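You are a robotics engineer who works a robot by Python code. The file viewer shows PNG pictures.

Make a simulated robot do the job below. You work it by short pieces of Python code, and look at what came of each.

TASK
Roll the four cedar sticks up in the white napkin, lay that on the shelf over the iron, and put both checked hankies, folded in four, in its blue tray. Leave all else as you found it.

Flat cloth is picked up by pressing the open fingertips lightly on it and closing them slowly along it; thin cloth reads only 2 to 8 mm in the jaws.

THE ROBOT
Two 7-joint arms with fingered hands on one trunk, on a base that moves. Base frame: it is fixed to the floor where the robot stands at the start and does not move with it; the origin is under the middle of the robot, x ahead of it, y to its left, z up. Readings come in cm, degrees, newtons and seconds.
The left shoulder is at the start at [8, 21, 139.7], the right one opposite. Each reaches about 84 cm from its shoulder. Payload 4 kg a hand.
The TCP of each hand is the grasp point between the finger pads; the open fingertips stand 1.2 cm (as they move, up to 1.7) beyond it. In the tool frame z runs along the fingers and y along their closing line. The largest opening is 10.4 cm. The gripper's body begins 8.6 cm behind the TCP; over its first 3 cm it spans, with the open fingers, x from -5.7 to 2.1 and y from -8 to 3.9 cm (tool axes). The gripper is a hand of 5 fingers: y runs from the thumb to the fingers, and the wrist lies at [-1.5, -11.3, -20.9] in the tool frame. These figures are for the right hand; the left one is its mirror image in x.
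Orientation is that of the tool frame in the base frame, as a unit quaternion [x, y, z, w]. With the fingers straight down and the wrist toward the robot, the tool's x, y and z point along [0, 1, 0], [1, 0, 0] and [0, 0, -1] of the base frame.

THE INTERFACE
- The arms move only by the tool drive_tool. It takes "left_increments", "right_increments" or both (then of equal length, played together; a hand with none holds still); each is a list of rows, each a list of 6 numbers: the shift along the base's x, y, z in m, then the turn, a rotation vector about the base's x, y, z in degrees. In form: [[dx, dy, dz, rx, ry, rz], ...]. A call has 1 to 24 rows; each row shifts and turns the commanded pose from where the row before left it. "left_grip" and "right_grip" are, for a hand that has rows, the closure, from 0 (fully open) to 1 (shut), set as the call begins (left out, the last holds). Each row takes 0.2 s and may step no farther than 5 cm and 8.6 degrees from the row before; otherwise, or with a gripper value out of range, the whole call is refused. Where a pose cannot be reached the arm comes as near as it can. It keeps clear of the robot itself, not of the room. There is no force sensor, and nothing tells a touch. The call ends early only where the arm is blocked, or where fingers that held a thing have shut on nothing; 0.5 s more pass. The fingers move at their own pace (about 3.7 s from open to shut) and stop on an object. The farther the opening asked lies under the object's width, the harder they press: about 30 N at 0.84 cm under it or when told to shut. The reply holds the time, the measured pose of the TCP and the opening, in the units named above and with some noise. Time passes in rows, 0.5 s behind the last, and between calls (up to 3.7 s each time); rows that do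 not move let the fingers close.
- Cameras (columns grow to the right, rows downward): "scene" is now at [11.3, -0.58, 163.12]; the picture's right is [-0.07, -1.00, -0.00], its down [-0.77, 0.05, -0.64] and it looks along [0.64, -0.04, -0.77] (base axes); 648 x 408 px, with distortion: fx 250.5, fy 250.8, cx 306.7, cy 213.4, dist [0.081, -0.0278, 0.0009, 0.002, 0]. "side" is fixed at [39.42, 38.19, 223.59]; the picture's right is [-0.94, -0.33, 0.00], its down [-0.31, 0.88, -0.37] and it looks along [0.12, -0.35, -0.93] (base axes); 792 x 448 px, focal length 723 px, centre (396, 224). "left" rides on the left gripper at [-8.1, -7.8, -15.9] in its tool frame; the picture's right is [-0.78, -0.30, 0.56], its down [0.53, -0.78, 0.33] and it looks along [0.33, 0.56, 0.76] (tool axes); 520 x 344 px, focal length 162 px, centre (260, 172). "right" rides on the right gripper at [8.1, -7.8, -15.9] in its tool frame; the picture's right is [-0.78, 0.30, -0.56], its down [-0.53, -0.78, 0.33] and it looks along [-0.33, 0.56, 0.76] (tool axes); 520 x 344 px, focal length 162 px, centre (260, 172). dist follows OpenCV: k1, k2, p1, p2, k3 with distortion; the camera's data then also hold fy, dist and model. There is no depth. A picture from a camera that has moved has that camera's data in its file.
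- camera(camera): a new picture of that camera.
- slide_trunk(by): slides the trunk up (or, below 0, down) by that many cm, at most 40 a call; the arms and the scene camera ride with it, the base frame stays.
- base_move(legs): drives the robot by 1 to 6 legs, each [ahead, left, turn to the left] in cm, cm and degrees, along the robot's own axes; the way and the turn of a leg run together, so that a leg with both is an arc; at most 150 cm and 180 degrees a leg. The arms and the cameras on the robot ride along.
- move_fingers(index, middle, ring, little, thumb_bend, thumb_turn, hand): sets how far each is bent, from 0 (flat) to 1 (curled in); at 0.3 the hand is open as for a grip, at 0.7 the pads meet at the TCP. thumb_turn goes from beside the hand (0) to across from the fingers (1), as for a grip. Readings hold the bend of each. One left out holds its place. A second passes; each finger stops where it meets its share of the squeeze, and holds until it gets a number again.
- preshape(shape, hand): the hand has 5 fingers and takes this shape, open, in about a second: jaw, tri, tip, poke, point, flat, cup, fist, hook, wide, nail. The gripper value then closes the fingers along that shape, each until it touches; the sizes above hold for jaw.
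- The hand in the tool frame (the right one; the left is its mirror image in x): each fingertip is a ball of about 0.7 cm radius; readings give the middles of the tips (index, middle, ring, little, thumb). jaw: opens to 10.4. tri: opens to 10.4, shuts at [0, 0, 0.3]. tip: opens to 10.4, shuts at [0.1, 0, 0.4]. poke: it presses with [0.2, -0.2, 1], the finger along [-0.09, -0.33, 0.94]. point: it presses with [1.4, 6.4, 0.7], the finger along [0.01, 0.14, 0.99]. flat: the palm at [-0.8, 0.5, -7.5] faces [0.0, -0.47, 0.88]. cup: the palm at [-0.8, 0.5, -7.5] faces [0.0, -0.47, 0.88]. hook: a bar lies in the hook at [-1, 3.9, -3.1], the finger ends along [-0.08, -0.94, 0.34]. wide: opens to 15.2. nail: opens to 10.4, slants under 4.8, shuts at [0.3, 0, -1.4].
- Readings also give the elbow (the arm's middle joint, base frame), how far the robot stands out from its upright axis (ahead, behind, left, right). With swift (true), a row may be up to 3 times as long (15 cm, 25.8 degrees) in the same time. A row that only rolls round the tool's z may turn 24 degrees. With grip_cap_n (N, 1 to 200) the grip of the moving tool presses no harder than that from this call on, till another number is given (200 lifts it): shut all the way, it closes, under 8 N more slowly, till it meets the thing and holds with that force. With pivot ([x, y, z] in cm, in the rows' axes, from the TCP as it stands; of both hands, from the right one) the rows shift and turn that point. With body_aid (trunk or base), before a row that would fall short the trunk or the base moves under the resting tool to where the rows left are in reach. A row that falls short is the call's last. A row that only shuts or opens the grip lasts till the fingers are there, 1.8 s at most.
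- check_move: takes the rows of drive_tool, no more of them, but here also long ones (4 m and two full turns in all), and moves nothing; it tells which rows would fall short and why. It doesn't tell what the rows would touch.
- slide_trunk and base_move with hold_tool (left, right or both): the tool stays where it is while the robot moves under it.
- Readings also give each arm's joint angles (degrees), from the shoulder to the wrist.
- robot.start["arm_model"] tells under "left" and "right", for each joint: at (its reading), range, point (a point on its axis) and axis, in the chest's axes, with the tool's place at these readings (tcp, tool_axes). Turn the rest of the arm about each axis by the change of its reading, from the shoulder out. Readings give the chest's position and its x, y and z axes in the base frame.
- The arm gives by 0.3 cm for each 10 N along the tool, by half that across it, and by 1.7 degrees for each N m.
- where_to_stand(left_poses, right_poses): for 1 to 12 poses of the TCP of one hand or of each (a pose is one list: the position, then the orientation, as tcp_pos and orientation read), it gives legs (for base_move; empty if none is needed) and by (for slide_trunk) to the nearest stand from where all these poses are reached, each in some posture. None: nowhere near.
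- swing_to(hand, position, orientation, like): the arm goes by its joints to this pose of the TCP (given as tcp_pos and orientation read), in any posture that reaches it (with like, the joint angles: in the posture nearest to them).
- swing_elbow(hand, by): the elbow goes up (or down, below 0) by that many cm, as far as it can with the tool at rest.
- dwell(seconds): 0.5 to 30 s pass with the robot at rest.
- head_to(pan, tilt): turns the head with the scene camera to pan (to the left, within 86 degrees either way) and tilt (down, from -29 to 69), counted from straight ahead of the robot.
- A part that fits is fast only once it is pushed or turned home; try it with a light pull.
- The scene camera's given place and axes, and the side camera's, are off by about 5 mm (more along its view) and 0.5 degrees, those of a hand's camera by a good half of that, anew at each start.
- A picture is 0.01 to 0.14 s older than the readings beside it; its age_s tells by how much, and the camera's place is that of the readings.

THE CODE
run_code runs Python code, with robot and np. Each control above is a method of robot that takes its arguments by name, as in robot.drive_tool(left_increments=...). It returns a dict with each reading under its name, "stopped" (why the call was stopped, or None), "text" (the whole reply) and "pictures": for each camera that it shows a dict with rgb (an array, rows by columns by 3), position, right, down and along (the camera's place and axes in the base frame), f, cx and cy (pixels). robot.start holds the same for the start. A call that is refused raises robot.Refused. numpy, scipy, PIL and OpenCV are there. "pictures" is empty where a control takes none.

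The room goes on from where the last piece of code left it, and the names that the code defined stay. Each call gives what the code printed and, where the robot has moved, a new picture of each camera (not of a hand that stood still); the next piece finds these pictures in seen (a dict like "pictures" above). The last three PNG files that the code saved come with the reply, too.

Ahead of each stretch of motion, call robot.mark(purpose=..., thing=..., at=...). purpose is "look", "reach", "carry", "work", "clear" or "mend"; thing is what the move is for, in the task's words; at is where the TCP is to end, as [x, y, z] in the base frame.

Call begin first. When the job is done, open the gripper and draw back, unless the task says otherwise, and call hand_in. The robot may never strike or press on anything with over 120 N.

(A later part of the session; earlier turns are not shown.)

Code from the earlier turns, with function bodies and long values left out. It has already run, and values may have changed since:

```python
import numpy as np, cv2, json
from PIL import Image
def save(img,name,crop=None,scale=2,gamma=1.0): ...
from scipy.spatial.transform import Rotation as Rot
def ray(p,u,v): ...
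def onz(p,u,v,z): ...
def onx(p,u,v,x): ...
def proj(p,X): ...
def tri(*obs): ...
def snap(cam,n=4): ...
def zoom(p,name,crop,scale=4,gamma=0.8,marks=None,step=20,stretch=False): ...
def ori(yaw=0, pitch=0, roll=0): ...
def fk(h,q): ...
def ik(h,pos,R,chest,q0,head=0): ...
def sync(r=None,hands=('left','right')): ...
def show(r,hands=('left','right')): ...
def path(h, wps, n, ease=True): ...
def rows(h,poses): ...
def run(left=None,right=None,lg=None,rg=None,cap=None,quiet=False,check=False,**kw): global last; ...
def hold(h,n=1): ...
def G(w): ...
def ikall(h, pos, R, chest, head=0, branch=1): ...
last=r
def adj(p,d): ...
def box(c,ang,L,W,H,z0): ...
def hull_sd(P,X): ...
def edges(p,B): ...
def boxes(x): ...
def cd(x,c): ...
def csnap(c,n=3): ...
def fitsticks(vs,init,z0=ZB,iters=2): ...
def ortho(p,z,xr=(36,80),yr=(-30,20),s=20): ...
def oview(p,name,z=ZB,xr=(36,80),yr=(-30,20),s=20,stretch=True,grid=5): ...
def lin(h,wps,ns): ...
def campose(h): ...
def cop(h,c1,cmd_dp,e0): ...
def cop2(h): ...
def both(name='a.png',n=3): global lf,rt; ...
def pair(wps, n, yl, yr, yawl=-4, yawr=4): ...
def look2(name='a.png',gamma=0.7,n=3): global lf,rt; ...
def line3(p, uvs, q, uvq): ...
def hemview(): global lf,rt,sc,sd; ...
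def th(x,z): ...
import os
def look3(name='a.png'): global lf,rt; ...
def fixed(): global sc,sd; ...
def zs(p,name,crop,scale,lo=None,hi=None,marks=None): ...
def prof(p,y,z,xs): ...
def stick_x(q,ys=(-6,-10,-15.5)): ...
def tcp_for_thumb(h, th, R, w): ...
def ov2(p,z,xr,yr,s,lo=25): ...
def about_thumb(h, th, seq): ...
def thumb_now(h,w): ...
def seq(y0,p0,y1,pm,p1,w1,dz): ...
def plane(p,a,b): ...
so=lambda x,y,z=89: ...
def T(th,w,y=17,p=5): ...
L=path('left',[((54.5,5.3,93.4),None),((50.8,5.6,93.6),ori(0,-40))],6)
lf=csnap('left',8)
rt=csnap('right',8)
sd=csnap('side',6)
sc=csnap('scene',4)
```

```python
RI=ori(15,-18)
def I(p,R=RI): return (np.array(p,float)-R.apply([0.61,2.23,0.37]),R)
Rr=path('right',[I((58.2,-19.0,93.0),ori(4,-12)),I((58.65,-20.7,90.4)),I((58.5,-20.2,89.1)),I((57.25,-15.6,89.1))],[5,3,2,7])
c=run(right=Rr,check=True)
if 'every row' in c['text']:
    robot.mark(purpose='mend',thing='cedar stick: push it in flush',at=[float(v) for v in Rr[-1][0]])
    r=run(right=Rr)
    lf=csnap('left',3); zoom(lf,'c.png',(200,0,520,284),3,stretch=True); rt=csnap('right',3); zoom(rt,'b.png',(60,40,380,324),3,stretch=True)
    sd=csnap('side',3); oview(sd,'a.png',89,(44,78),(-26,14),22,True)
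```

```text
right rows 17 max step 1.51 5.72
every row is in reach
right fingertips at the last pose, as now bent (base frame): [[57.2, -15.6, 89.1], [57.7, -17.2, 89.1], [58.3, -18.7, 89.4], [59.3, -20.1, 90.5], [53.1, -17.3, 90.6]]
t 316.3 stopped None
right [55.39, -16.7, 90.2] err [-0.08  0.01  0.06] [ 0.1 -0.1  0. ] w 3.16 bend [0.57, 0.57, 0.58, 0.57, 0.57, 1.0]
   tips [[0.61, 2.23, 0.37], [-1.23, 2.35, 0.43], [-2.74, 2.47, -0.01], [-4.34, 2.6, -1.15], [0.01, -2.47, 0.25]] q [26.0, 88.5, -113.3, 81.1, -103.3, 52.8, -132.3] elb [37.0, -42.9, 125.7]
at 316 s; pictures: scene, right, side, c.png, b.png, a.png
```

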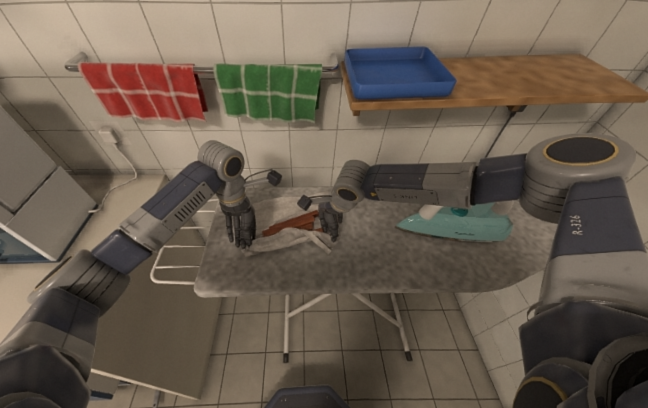

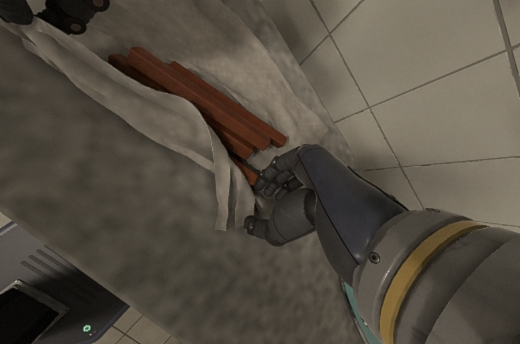

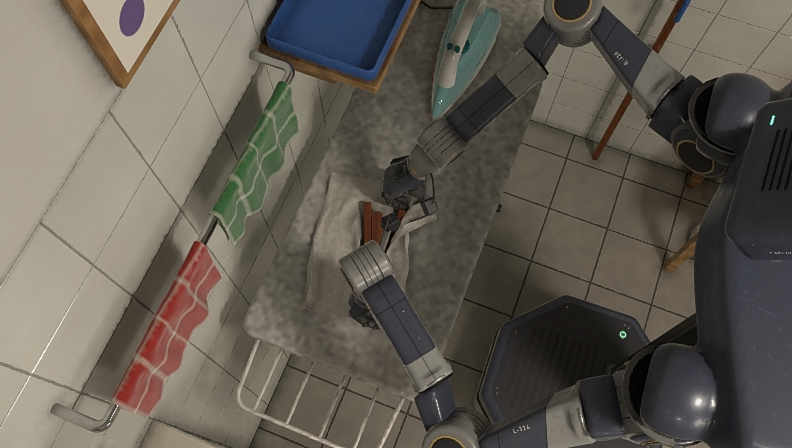

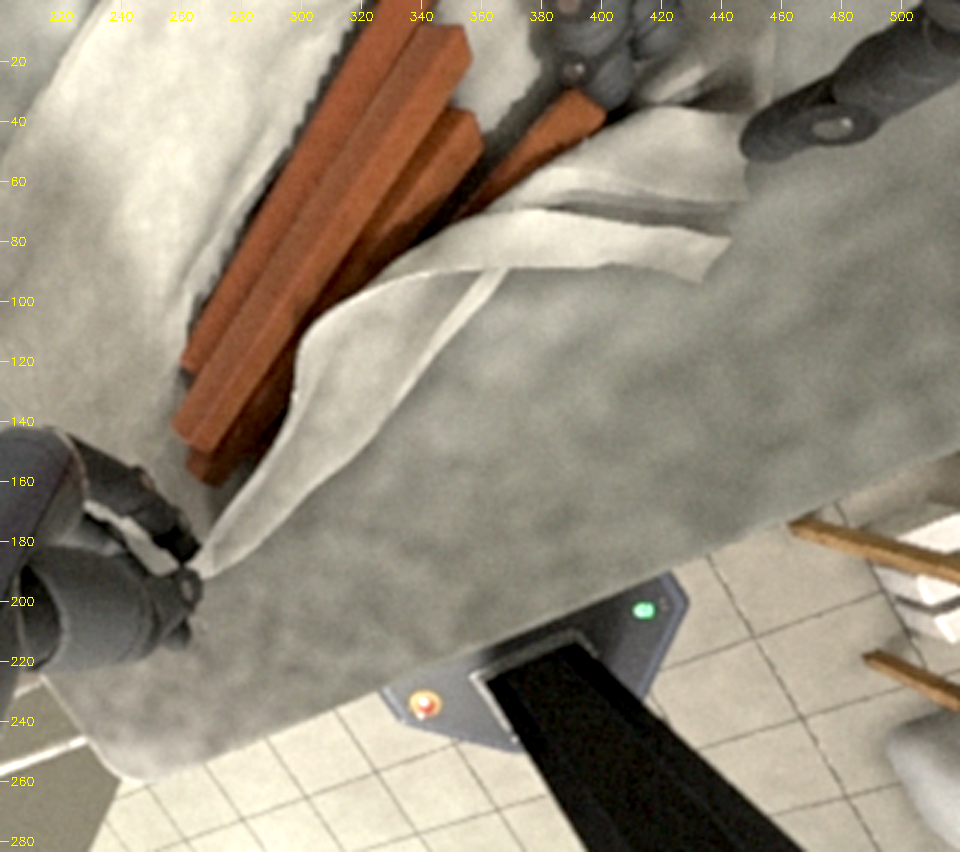

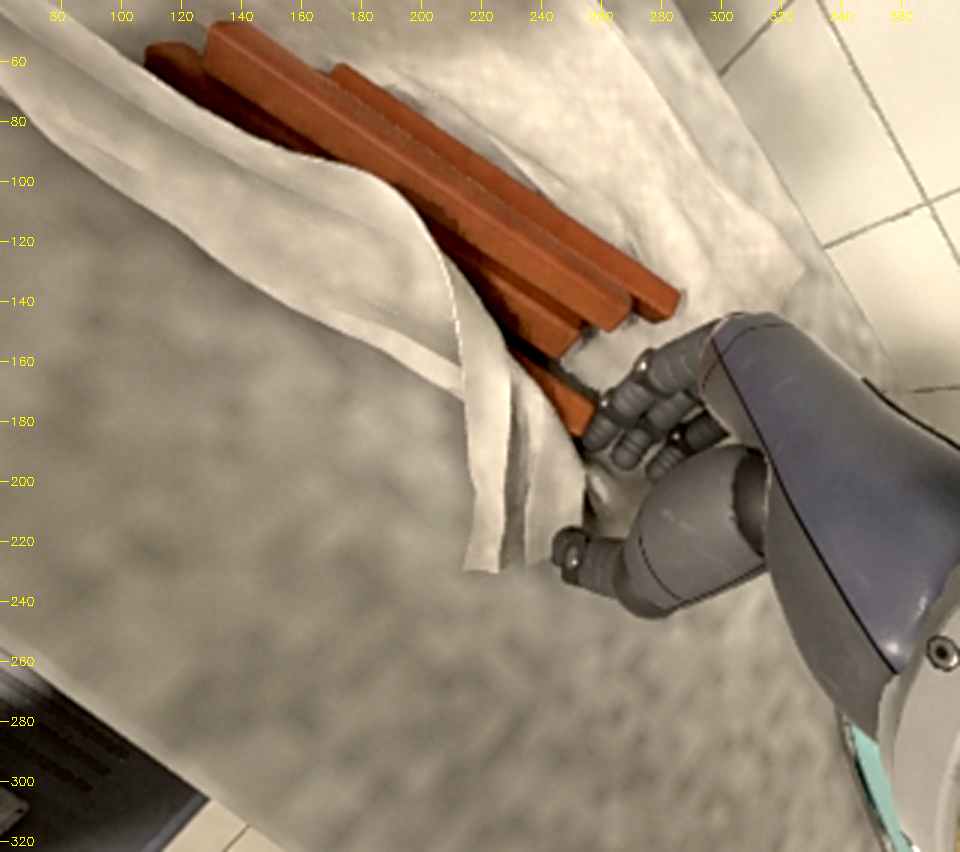

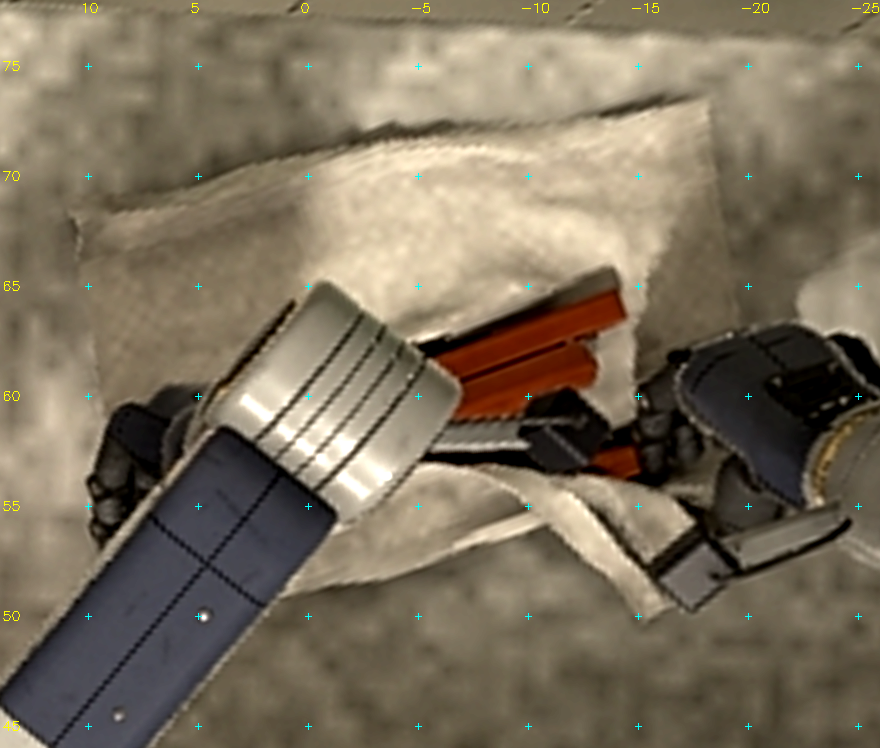

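```python
lf=csnap('left',6); rt=csnap('right',6); sd=csnap('side',6); sc=csnap('scene',4)
zoom(lf,'_1.png',(320,20,470,120),6,stretch=True,gamma=1,step=10)
zoom(rt,'_2.png',(180,135,280,235),6,stretch=True,gamma=1,step=10)
Image.fromarray(np.hstack([np.array(Image.open('_1.png')),np.array(Image.open('_2.png'))])).save('a.png')
os.remove('_1.png'); os.remove('_2.png')
oview(sd,'b.png',89.5,(47,62),(-21,-3),50,True,2)
zoom(sc,'c.png',(280,205,350,262),14,stretch=True,step=10)
```

```text
at 316 s; pictures: a.png, b.png, c.png
```

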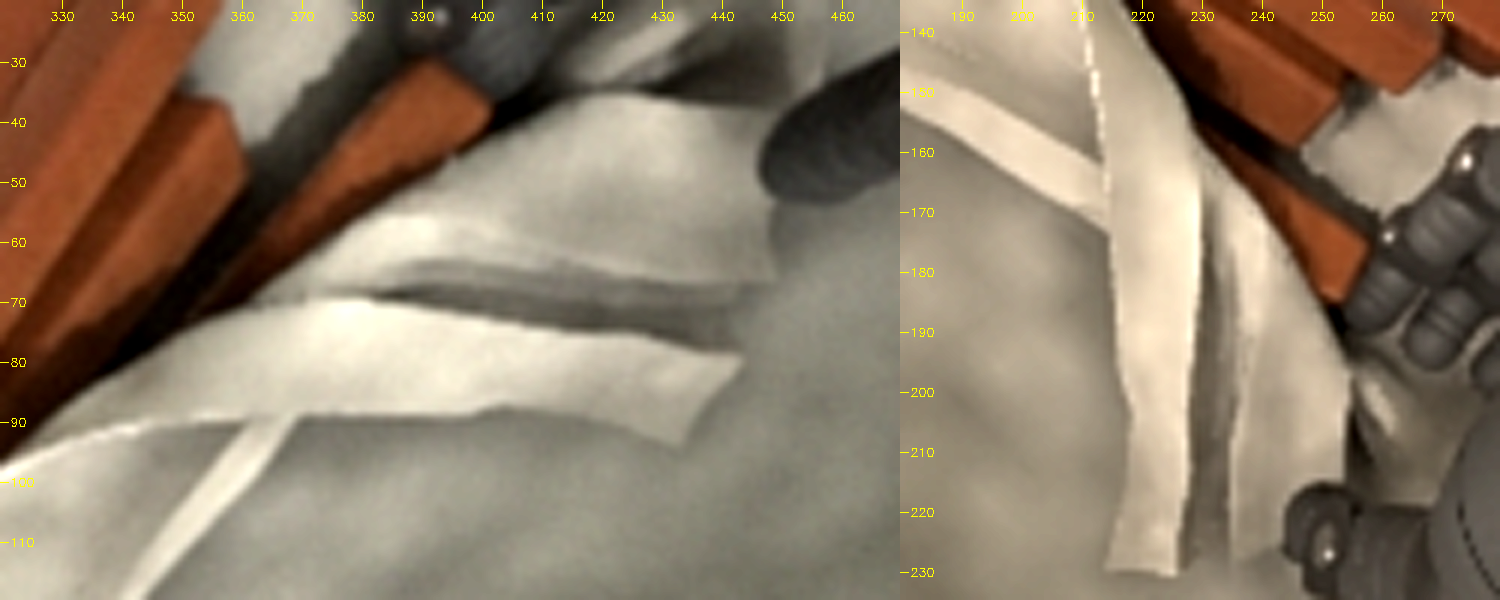

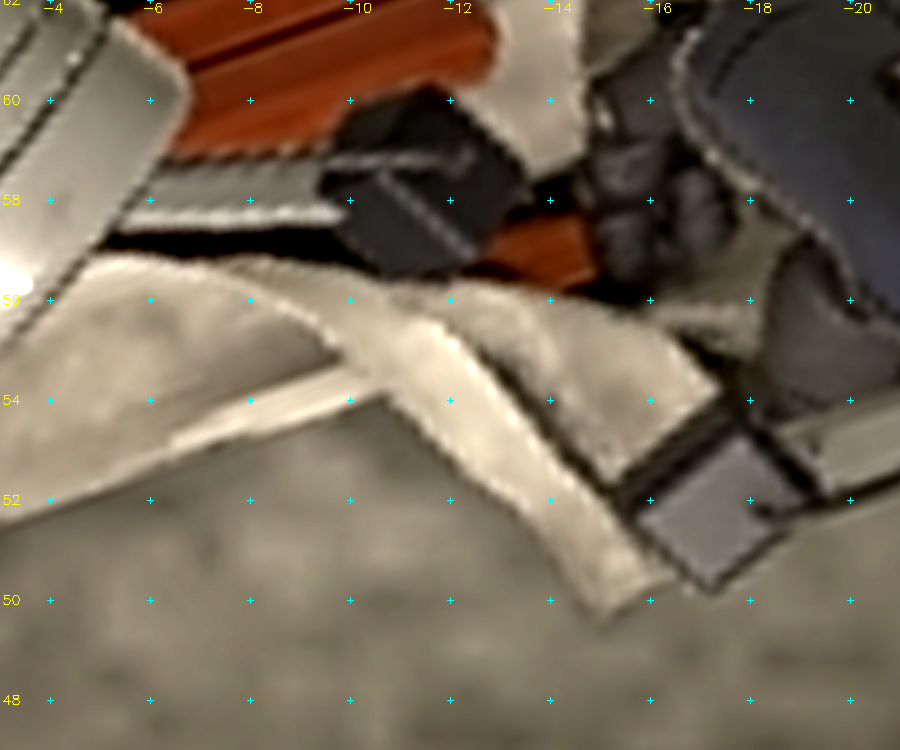

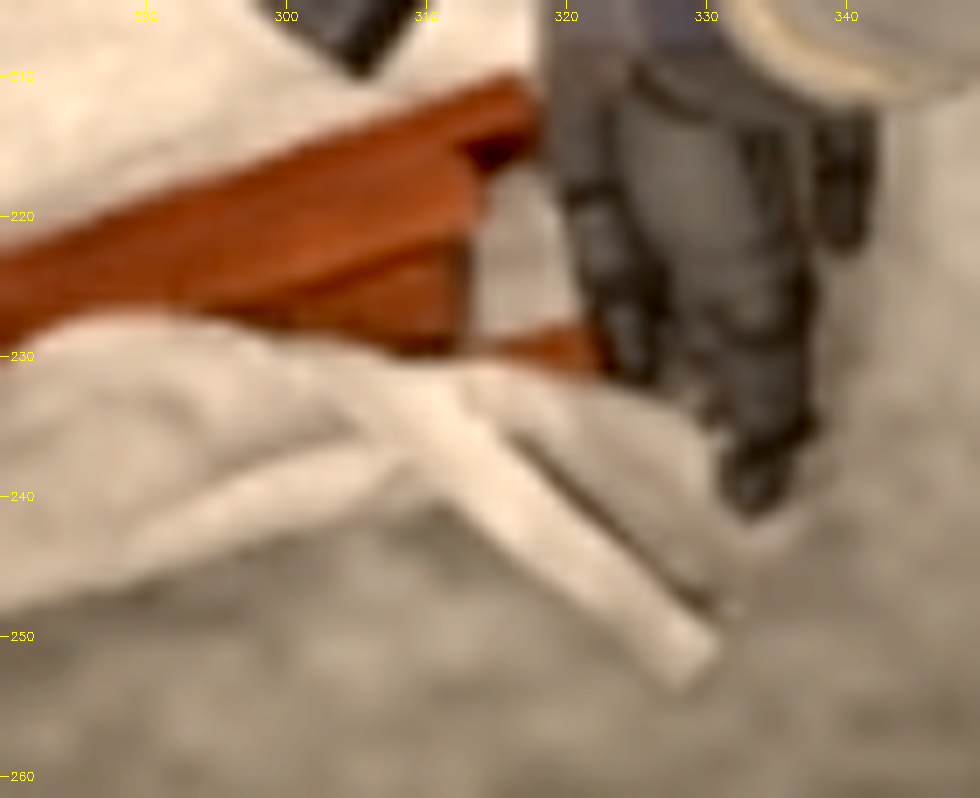

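```python
so=lambda x,y,z=89.5: tuple(proj(sd,np.array([[x,y,z]]))[0])
def curve3(views,ys):
    out=[]
    for y in ys:
        best=None
        X,Z=np.meshgrid(np.arange(48,60,.05),np.arange(87.5,94,.05)); P=np.c_[X.ravel(),np.full(X.size,y),Z.ravel()]
        E=0
        for p,poly in views:
            uv=proj(p,P); poly=np.array(poly,float); dist=np.linalg.norm(P-np.array(p['position']),axis=1)/p['f']
            d=np.full(len(P),1e9)
            for a,b in zip(poly[:-1],poly[1:]):
                t=np.clip(((uv-a)@(b-a))/((b-a)@(b-a)),0,1); d=np.minimum(d,np.linalg.norm(uv-a-np.outer(t,b-a),axis=1))
            E=E+(d*dist)**2
        i=E.argmin(); out.append((P[i].round(2).tolist(),round(float(np.sqrt(E[i])),2)))
    return out
edge=[(lf,[(325,96),(345,90.5),(370,88.5),(398,88.5),(403,87.5),(420,89.5),(433,94)]),(rt,[(210.5,135),(213,155),(214.5,175),(216,192),(218,205),(214,229.5)]),
      (sd,[so(55.9,-8.5),so(54.2,-10.6),so(52.5,-12.3),so(51.6,-13.4),so(49.7,-15.1)]),(sc,[(303,232),(312,241.5),(320,247.5),(328.5,253.5)])]
crest=[(lf,[(360,70),(380,69.3),(410,74.5),(425,75.5),(443,79)]),(rt,[(228,158),(229.7,170),(229,195),(227.5,215),(226,230.5)]),
      (sd,[so(55.9,-11),so(55.3,-12.2),so(52.2,-15.1),so(50.4,-16.5)]),(sc,[(311,232),(316,236),(323,243),(331,250.5)])]
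for r_ in curve3(edge,[-9,-10,-11,-12,-13,-14,-15]): print('edge',r_)
for r_ in curve3(crest,[-11,-12,-13,-14,-15,-16]): print('crest',r_)
```

```text
edge ([54.8, -9.0, 91.8], 0.33)
edge ([54.3, -10.0, 90.75], 0.21)
edge ([53.9, -11.0, 89.35], 0.14)
edge ([53.3, -12.0, 88.5], 0.14)
edge ([52.6, -13.0, 88.0], 0.19)
edge ([52.0, -14.0, 87.55], 0.18)
edge ([50.75, -15.0, 87.85], 0.1)
crest ([55.6, -11.0, 90.75], 0.45)
crest ([54.95, -12.0, 90.45], 0.15)
crest ([54.1, -13.0, 89.9], 0.25)
crest ([53.4, -14.0, 89.0], 0.3)
crest ([52.2, -15.0, 89.15], 0.27)
crest ([51.6, -16.0, 88.1], 0.23)
at 316 s; pictures: none, as the robot has not moved
```

```python
TH=np.array([0,-1.75,0.28])
def H(p,y,pt=7): 
    R=ori(y,pt); return (np.array(p,float)-R.apply(TH),R)
Rr=path('right',[((55.5,-17.2,93.3),ori(8,-13)),((54.3,-14,95),ori(-10,-3)),H((51.7,-9.1,93.2),-30)],[3,4,5])
L=path('left',[((54.5,5.3,93.3),ori(0,-38)),((56.7,5.2,92.2),ori(0,-37)),(None,None)],[4,3,5])
c=run(left=L,right=Rr,check=True)
if 'every row' in c['text']:
    robot.mark(purpose='work',thing='white napkin: near flap over the sticks',at=[65,-19,90])
    r=run(left=L,right=Rr,quiet=True)
    r=robot.move_fingers(index=0.03,middle=0.03,ring=0.03,little=0.03,thumb_bend=0.62,hand='right'); last=r; show(r)
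    lf=csnap('left',3); zoom(lf,'c.png',(200,0,520,284),3,stretch=True); rt=csnap('right',3); zoom(rt,'b.png',(60,60,380,344),3,stretch=True)
    sd=csnap('side',3); oview(sd,'a.png',89,(44,78),(-26,14),22,True)
```

```text
left rows 12 max step 1.01 0.5
right rows 12 max step 1.32 5.14
every row is in reach
left fingertips at the last pose, as now bent (base frame): [[58.0, 4.6, 90.7], [56.0, 6.2, 92.6], [57.0, 8.0, 91.9], [57.9, 9.5, 92.8], [57.3, 5.1, 91.8]]
right fingertips at the last pose, as now bent (base frame): [[55.4, -10.6, 93.6], [54.6, -12.0, 93.6], [53.8, -13.5, 94.0], [53.1, -14.9, 95.2], [51.1, -8.8, 93.1]]
t 320.6 stopped None
left [56.66, 5.15, 92.21] err [-0.04 -0.05  0.01] [-0.2 -0.2 -0.1] w 0.0 bend [0.6, 0.74, 0.71, 0.71, 0.7, 1.0]
   tips [[-0.57, 2.0, 0.39], [1.02, -0.71, 0.04], [2.82, 0.48, 0.05], [4.31, 0.67, -1.25], [-0.04, 0.8, -0.11]] q [18.7, 63.8, -64.5, 59.1, 54.5, -95.6, 32.5] elb [35.6, 24.1, 111.7]
right [53.11, -9.89, 93.76] err [-0.06  0.06  0.07] [-0.2 -0.   0.2] w 6.83 bend [0.28, 0.27, 0.27, 0.29, 0.48, 1.0]
   tips [[0.87, 6.36, -0.01], [-1.16, 6.41, 0.31], [-2.97, 6.48, -0.33], [-4.68, 5.79, -2.01], [0.01, -1.91, 0.3]] q [3.6, 87.7, -113.9, 90.0, -130.9, 90.0, -54.5] elb [40.7, -31.9, 125.3]
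at 321 s; pictures: scene, right, left, side, c.png, b.png, a.png
```

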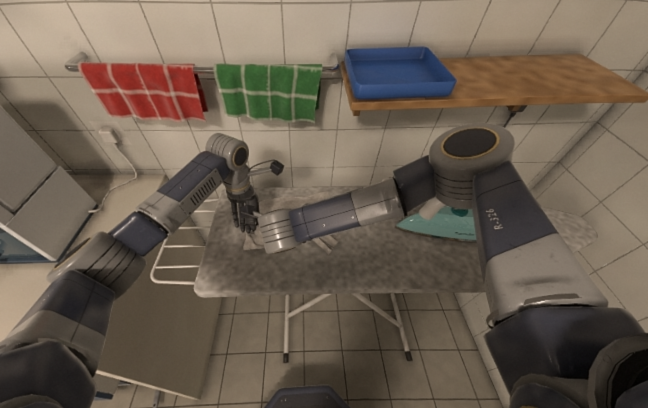

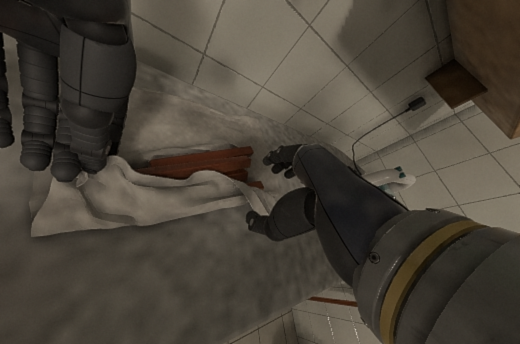

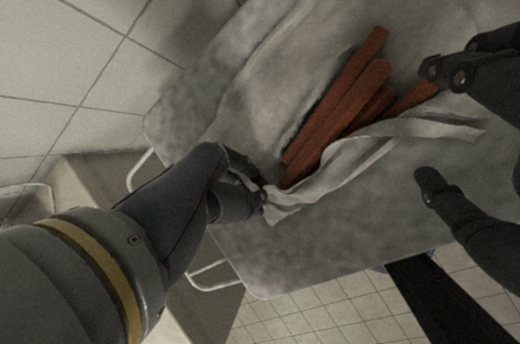

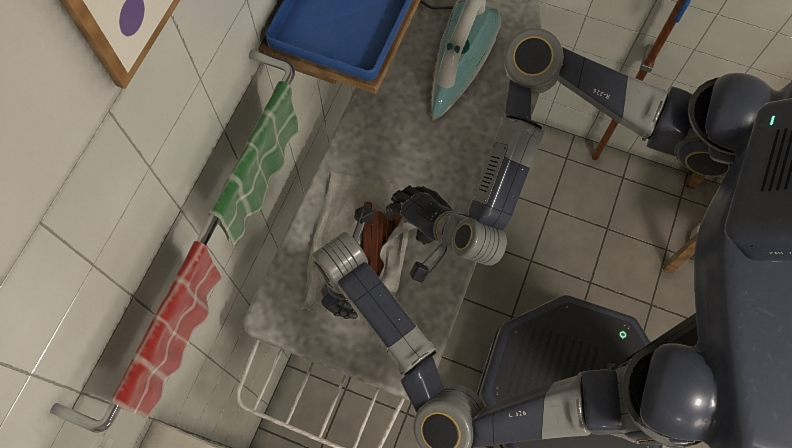

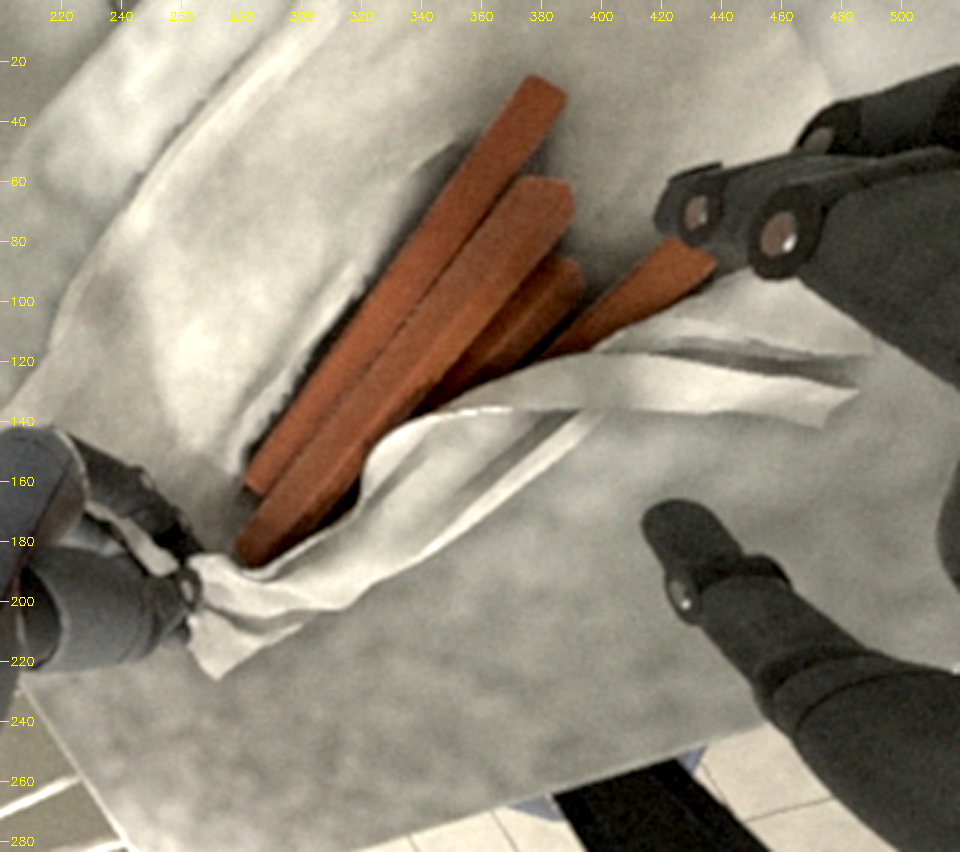

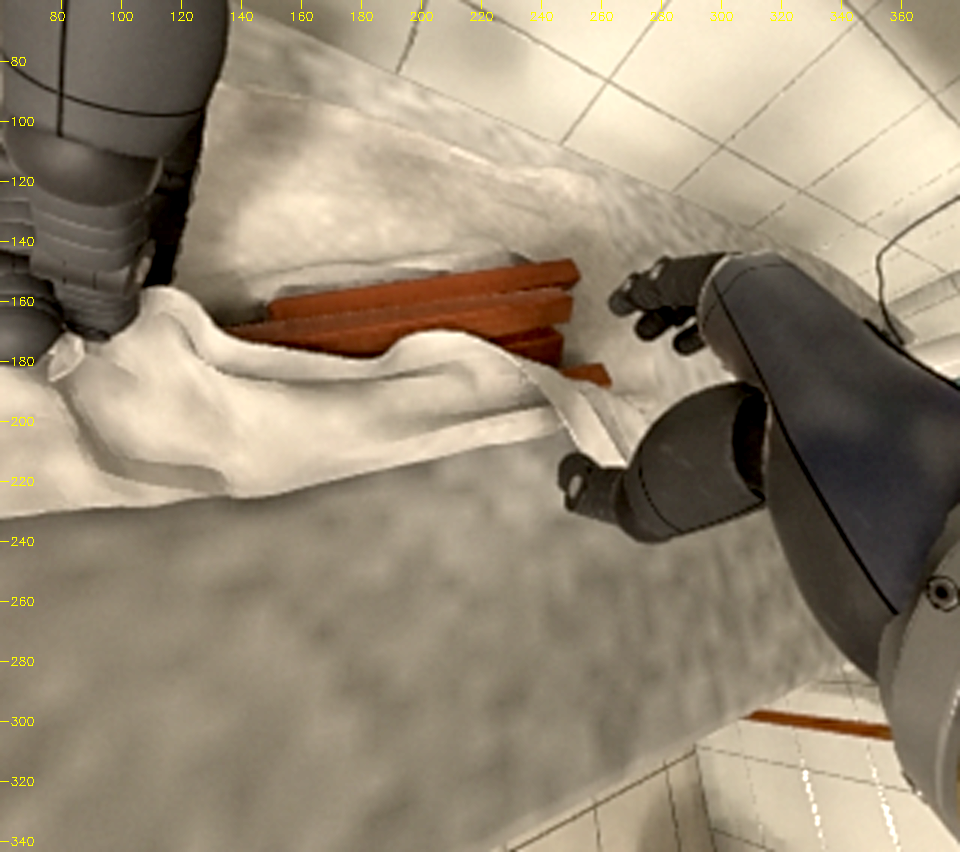

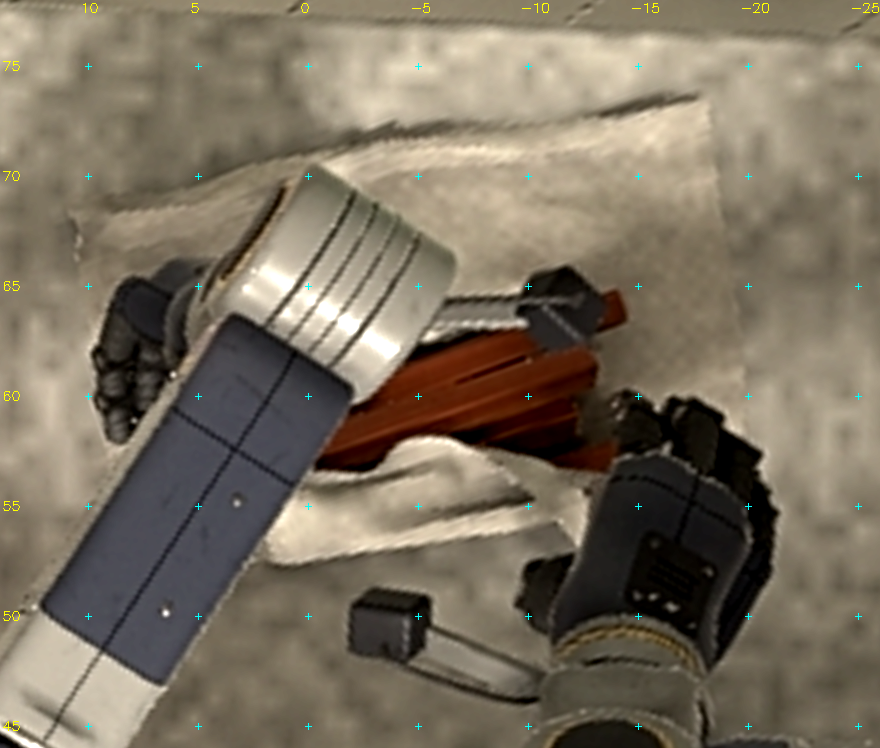

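```python
TH=np.array([0,-1.85,0.29])
Rr=path('right',[H((51.9,-9.1,89.9),-30),H((52.1,-9.3,88.92),-30),H((53.6,-10.9,88.98),-30),H((54.5,-12.8,90.0),-26),H((55.4,-15.2,91.0),-18)],[3,2,3,3,4])
L=path('left',[((55.0,5.4,93.4),ori(0,-38)),((54.2,5.6,94.2),None),(None,None)],[4,4,7])
c=run(left=L,right=Rr,check=True)
if 'every row' in c['text']:
    r=run(left=L,right=Rr)
    lf=csnap('left',2); zoom(lf,'c.png',(200,0,520,284),3,stretch=True); rt=csnap('right',2); zoom(rt,'b.png',(60,60,380,344),3,stretch=True)
    sc=csnap('scene',2); zoom(sc,'a.png',(220,170,380,300),7,stretch=True)
```

```text
left rows 15 max step 0.62 0.25
right rows 15 max step 1.35 2.0
every row is in reach
left fingertips at the last pose, as now bent (base frame): [[55.4, 5.0, 92.7], [53.5, 6.6, 94.7], [54.5, 8.4, 93.9], [55.4, 9.9, 94.7], [54.8, 5.5, 93.8]]
right fingertips at the last pose, as now bent (base frame): [[63.4, -16.9, 92.3], [62.8, -18.8, 92.0], [62.2, -20.6, 92.7], [60.8, -21.9, 94.3], [55.4, -15.2, 91.0]]
t 324.1 stopped None
left [54.15, 5.55, 94.24] err [-0.05 -0.05  0.04] [-0.1 -0.1 -0.1] w 0.0 bend [0.6, 0.74, 0.71, 0.71, 0.7, 1.0]
   tips [[-0.57, 2.0, 0.39], [1.02, -0.71, 0.04], [2.82, 0.48, 0.05], [4.31, 0.67, -1.25], [-0.04, 0.8, -0.11]] q [22.4, 63.6, -65.2, 67.1, 56.2, -100.5, 35.9] elb [34.8, 25.6, 111.6]
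right [57.04, -15.72, 91.6] err [-0.07  0.04  0.09] [-0.3  0.1  0. ] w 11.56 bend [0.0, 0.03, 0.03, 0.03, 0.32, 1.0]
   tips [[1.11, 9.49, -2.3], [-1.1, 10.14, -1.46], [-3.24, 9.39, -2.06], [-5.24, 7.37, -3.42], [0.37, -3.21, 0.69]] q [16.7, 89.4, -120.8, 92.7, -139.4, 71.6, -64.8] elb [39.1, -38.4, 126.4]
at 325 s; pictures: scene, right, left, side, c.png, b.png, a.png
```

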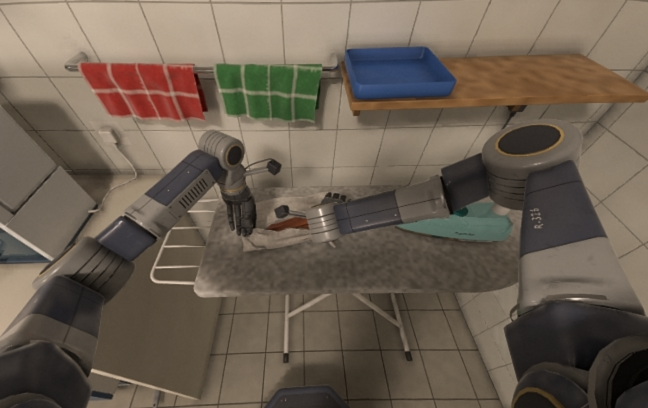

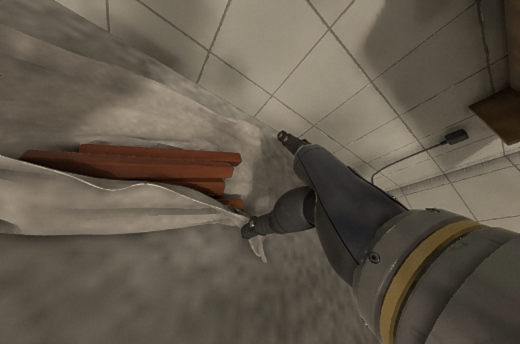

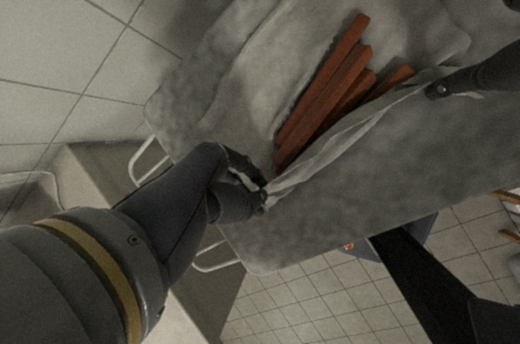

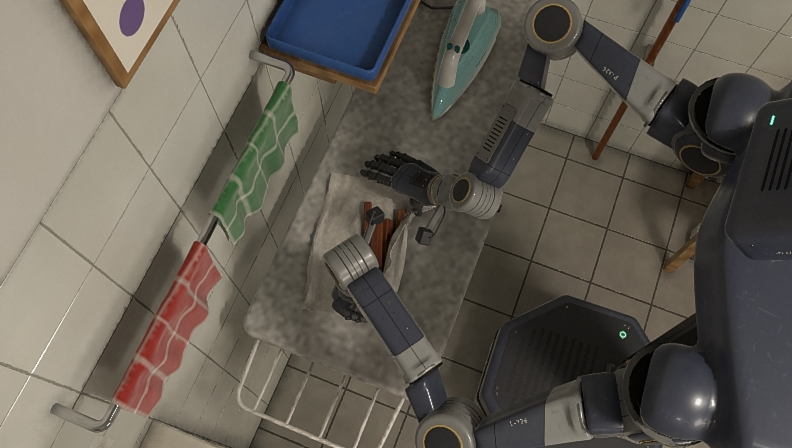

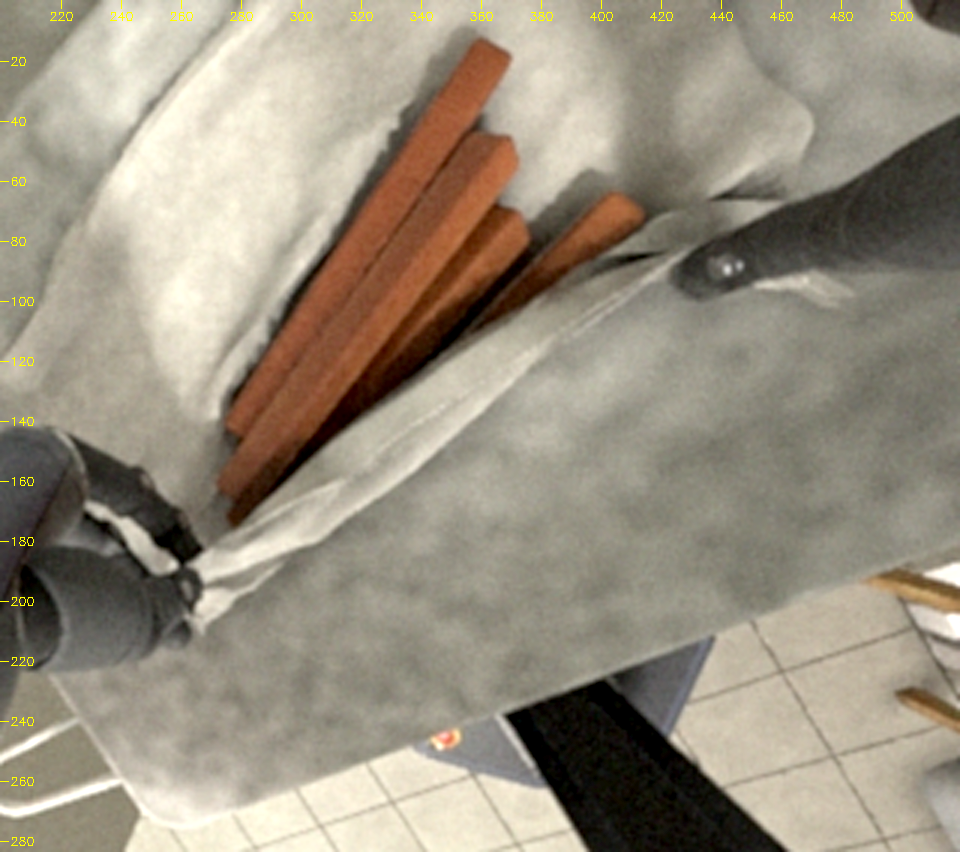

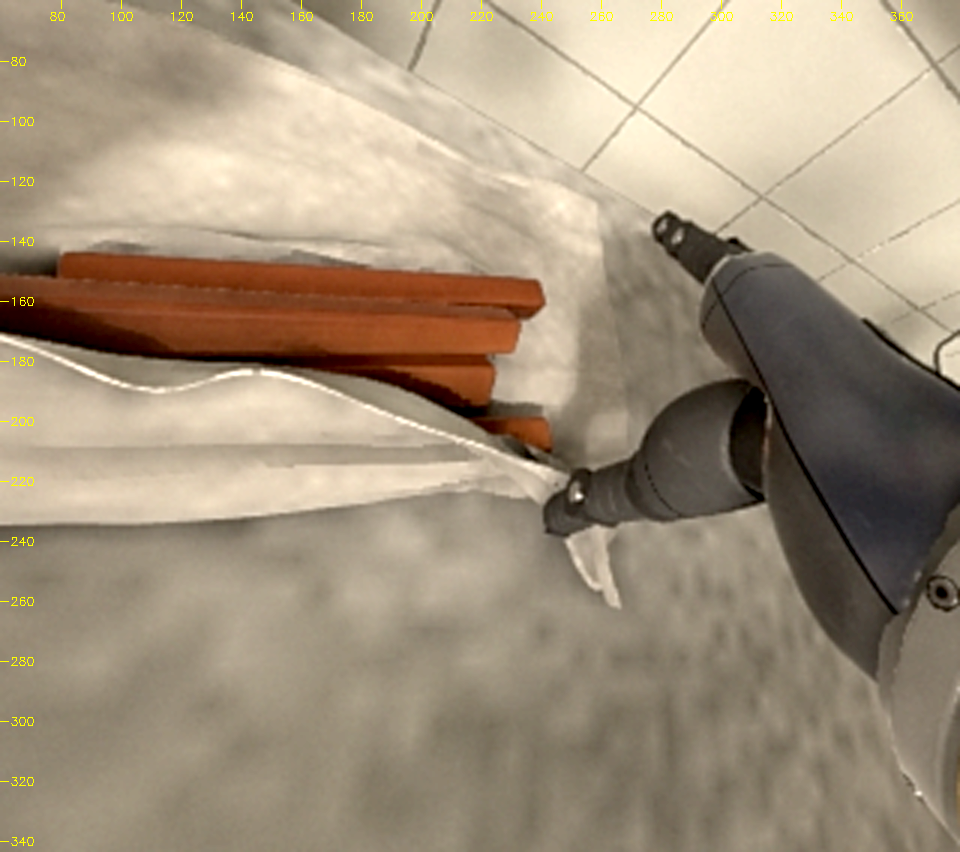

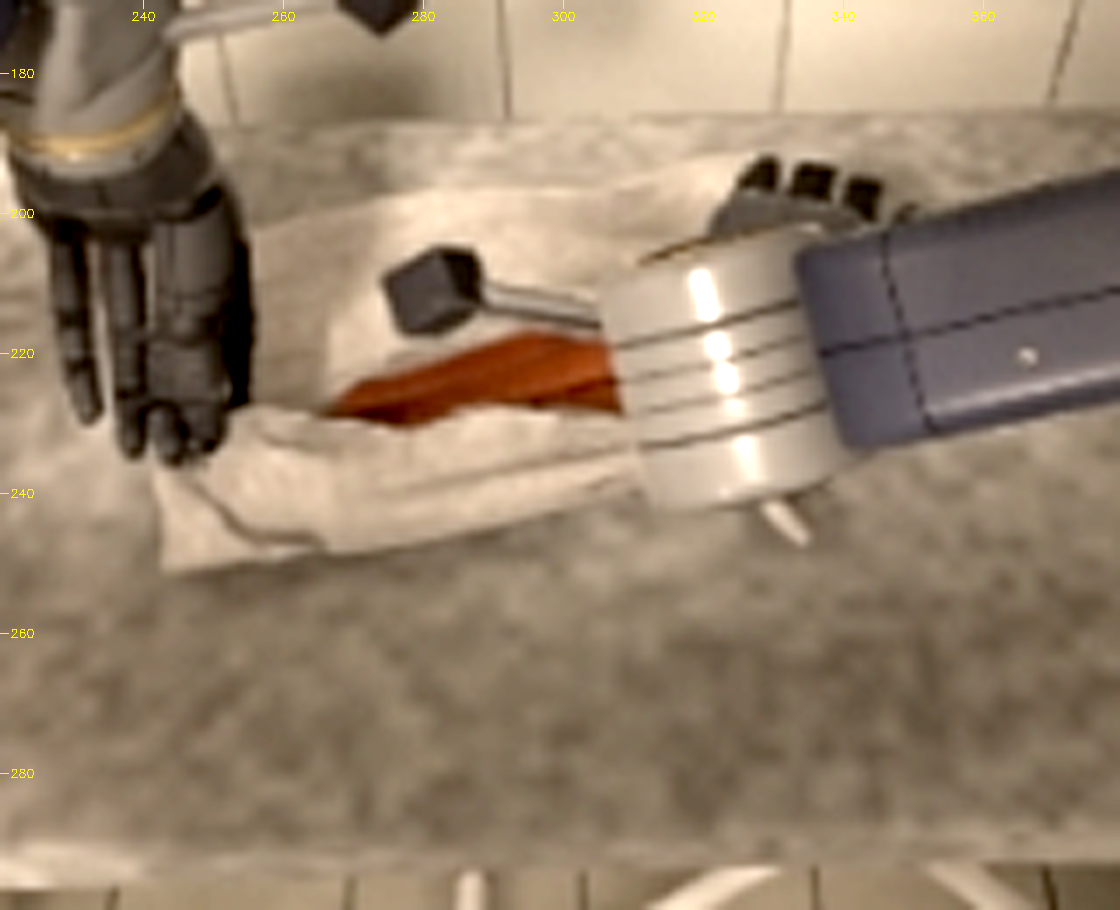

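```python
lf=csnap('left',5); rt=csnap('right',5); sd=csnap('side',5)
thw=np.array(last['right_tcp_pos'])+Rot.from_quat(last['right_orientation']).apply(last['right_fingertips'][4]); print('thumb',thw.round(2))
zoom(lf,'_1.png',(340,40,490,140),6,stretch=True,gamma=1,step=10,marks=thw[None])
zoom(rt,'_2.png',(180,170,280,270),6,stretch=True,gamma=1,step=10,marks=thw[None])
Image.fromarray(np.hstack([np.array(Image.open('_1.png')),np.array(Image.open('_2.png'))])).save('a.png')
os.remove('_1.png'); os.remove('_2.png')
oview(sd,'b.png',90,(47,64),(-23,-3),45,True,2)
r=robot.camera(camera='right'); print(r.get('time'), r.get('right_fingertips'))
```

```text
thumb [ 54.2  -14.42  90.52]
None None
at 325 s; pictures: a.png, b.png
```

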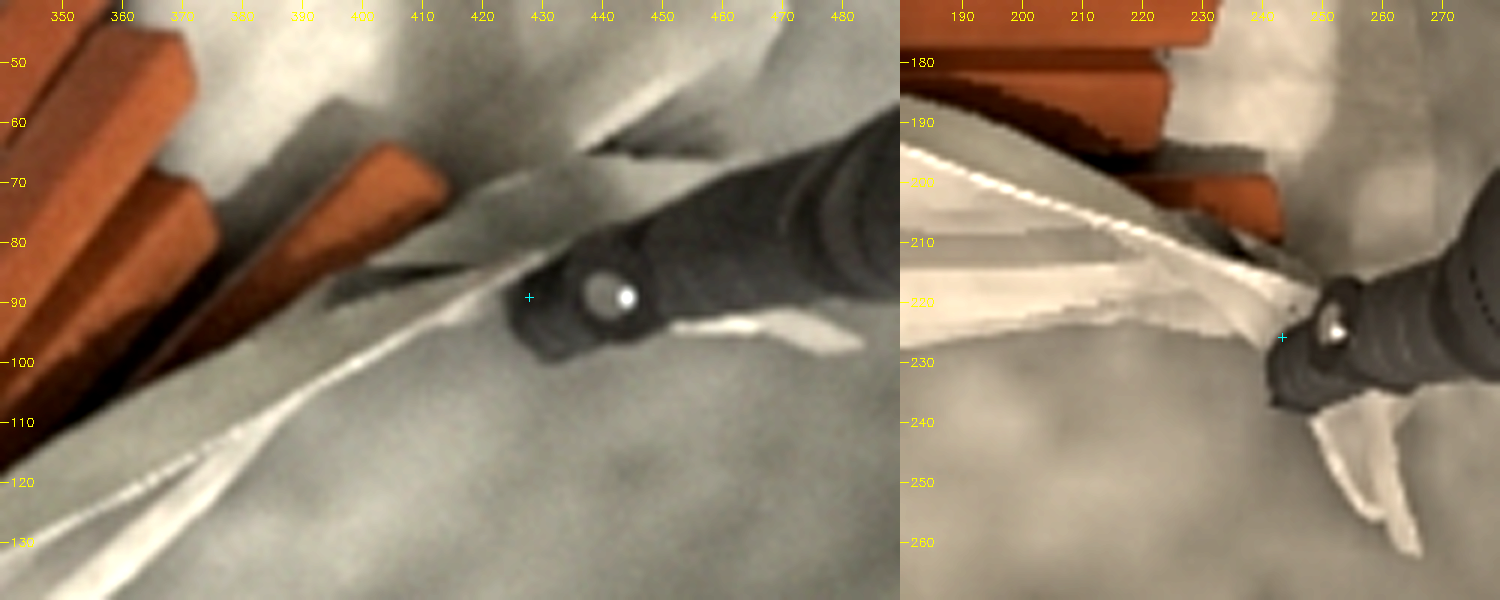

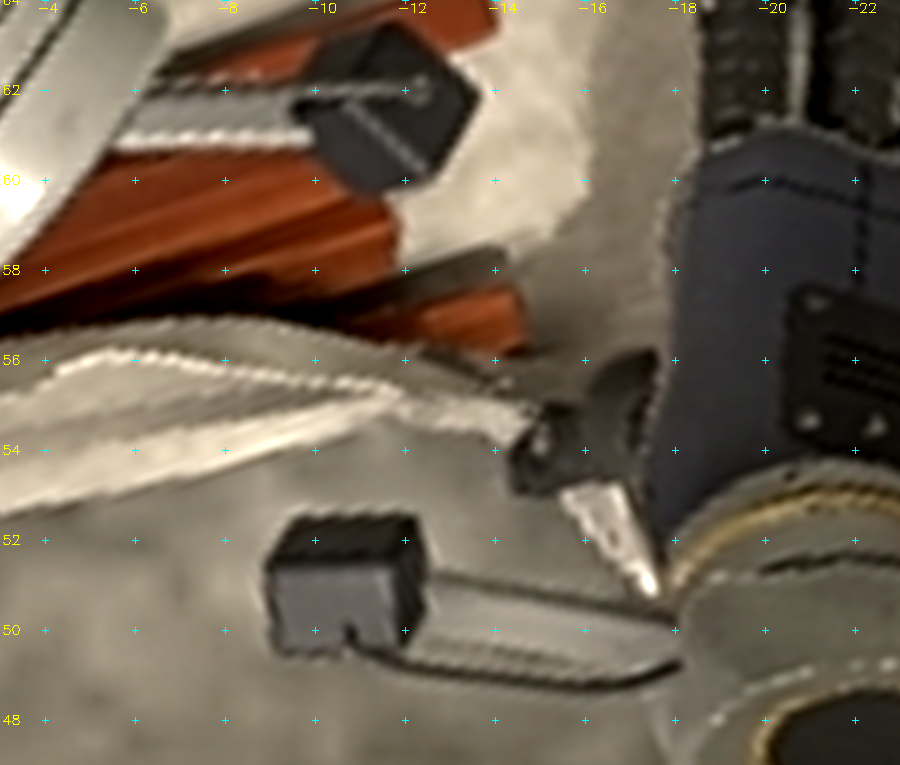

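```python
so=lambda x,y,z=90: tuple(proj(sd,np.array([[x,y,z]]))[0])
edge=[(lf,[(340,131),(380,111.5),(400,100),(416,91),(431,82)]),(rt,[(180,193.5),(205,202.5),(225,209.5),(240,214.5),(249,218.5)]),
      (sd,[so(56.1,-6),so(55.7,-8.5),so(55.3,-11.5),so(54.9,-14.7)])]
for r_ in curve3(edge,[-7,-9,-11,-12,-13,-14,-14.6]): print('edge',r_)
print('corner',tri((lf,483.5,97),(rt,266,262)))
```

```text
edge ([55.55, -7.0, 92.65], 0.09)
edge ([55.25, -9.0, 92.6], 0.06)
edge ([55.05, -11.0, 92.3], 0.08)
edge ([54.95, -12.0, 92.15], 0.08)
edge ([54.85, -13.0, 92.05], 0.1)
edge ([54.8, -14.0, 91.7], 0.1)
edge ([54.8, -14.6, 91.05], 0.39)
corner (array([ 50.67, -17.58,  90.3 ]), [0.01, 0.01])
at 325 s; pictures: none, as the robot has not moved
```

```python
r=robot.move_fingers(index=0.55,middle=0.55,ring=0.55,little=0.55,hand='right'); last=r; show(r,['right'])
r=run(right=hold('right',2))
rt=csnap('right',2); zoom(rt,'b.png',(150,130,340,300),5,stretch=True)
```

```text
t 326.7 stopped None
right [57.02, -15.71, 91.56] err [-0.09  0.05  0.05] [-0.3  0.1  0. ] w 8.15 bend [0.32, 0.29, 0.34, 0.4, 0.35, 1.0]
   tips [[0.8, 5.82, 0.28], [-1.23, 5.85, 1.01], [-2.93, 5.35, 0.06], [-4.7, 4.83, -1.52], [-0.33, -3.79, 0.61]] q [16.7, 89.4, -120.9, 92.8, -139.5, 71.6, -64.7] elb [39.1, -38.4, 126.4]
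t 327.9 stopped None
right [57.02, -15.72, 91.57] err [-0.09  0.04  0.06] [-0.4 -0.   0. ] w 3.1 bend [0.54, 0.49, 0.55, 0.55, 0.62, 1.0]
   tips [[0.64, 2.71, 0.45], [-1.13, 3.15, 0.63], [-2.83, 2.7, 0.0], [-4.34, 2.81, -1.21], [0.08, -1.75, 0.33]] q [16.7, 89.4, -120.9, 92.8, -139.5, 71.6, -64.7] elb [39.1, -38.4, 126.4]
at 328 s; pictures: scene, right, side, b.png
```

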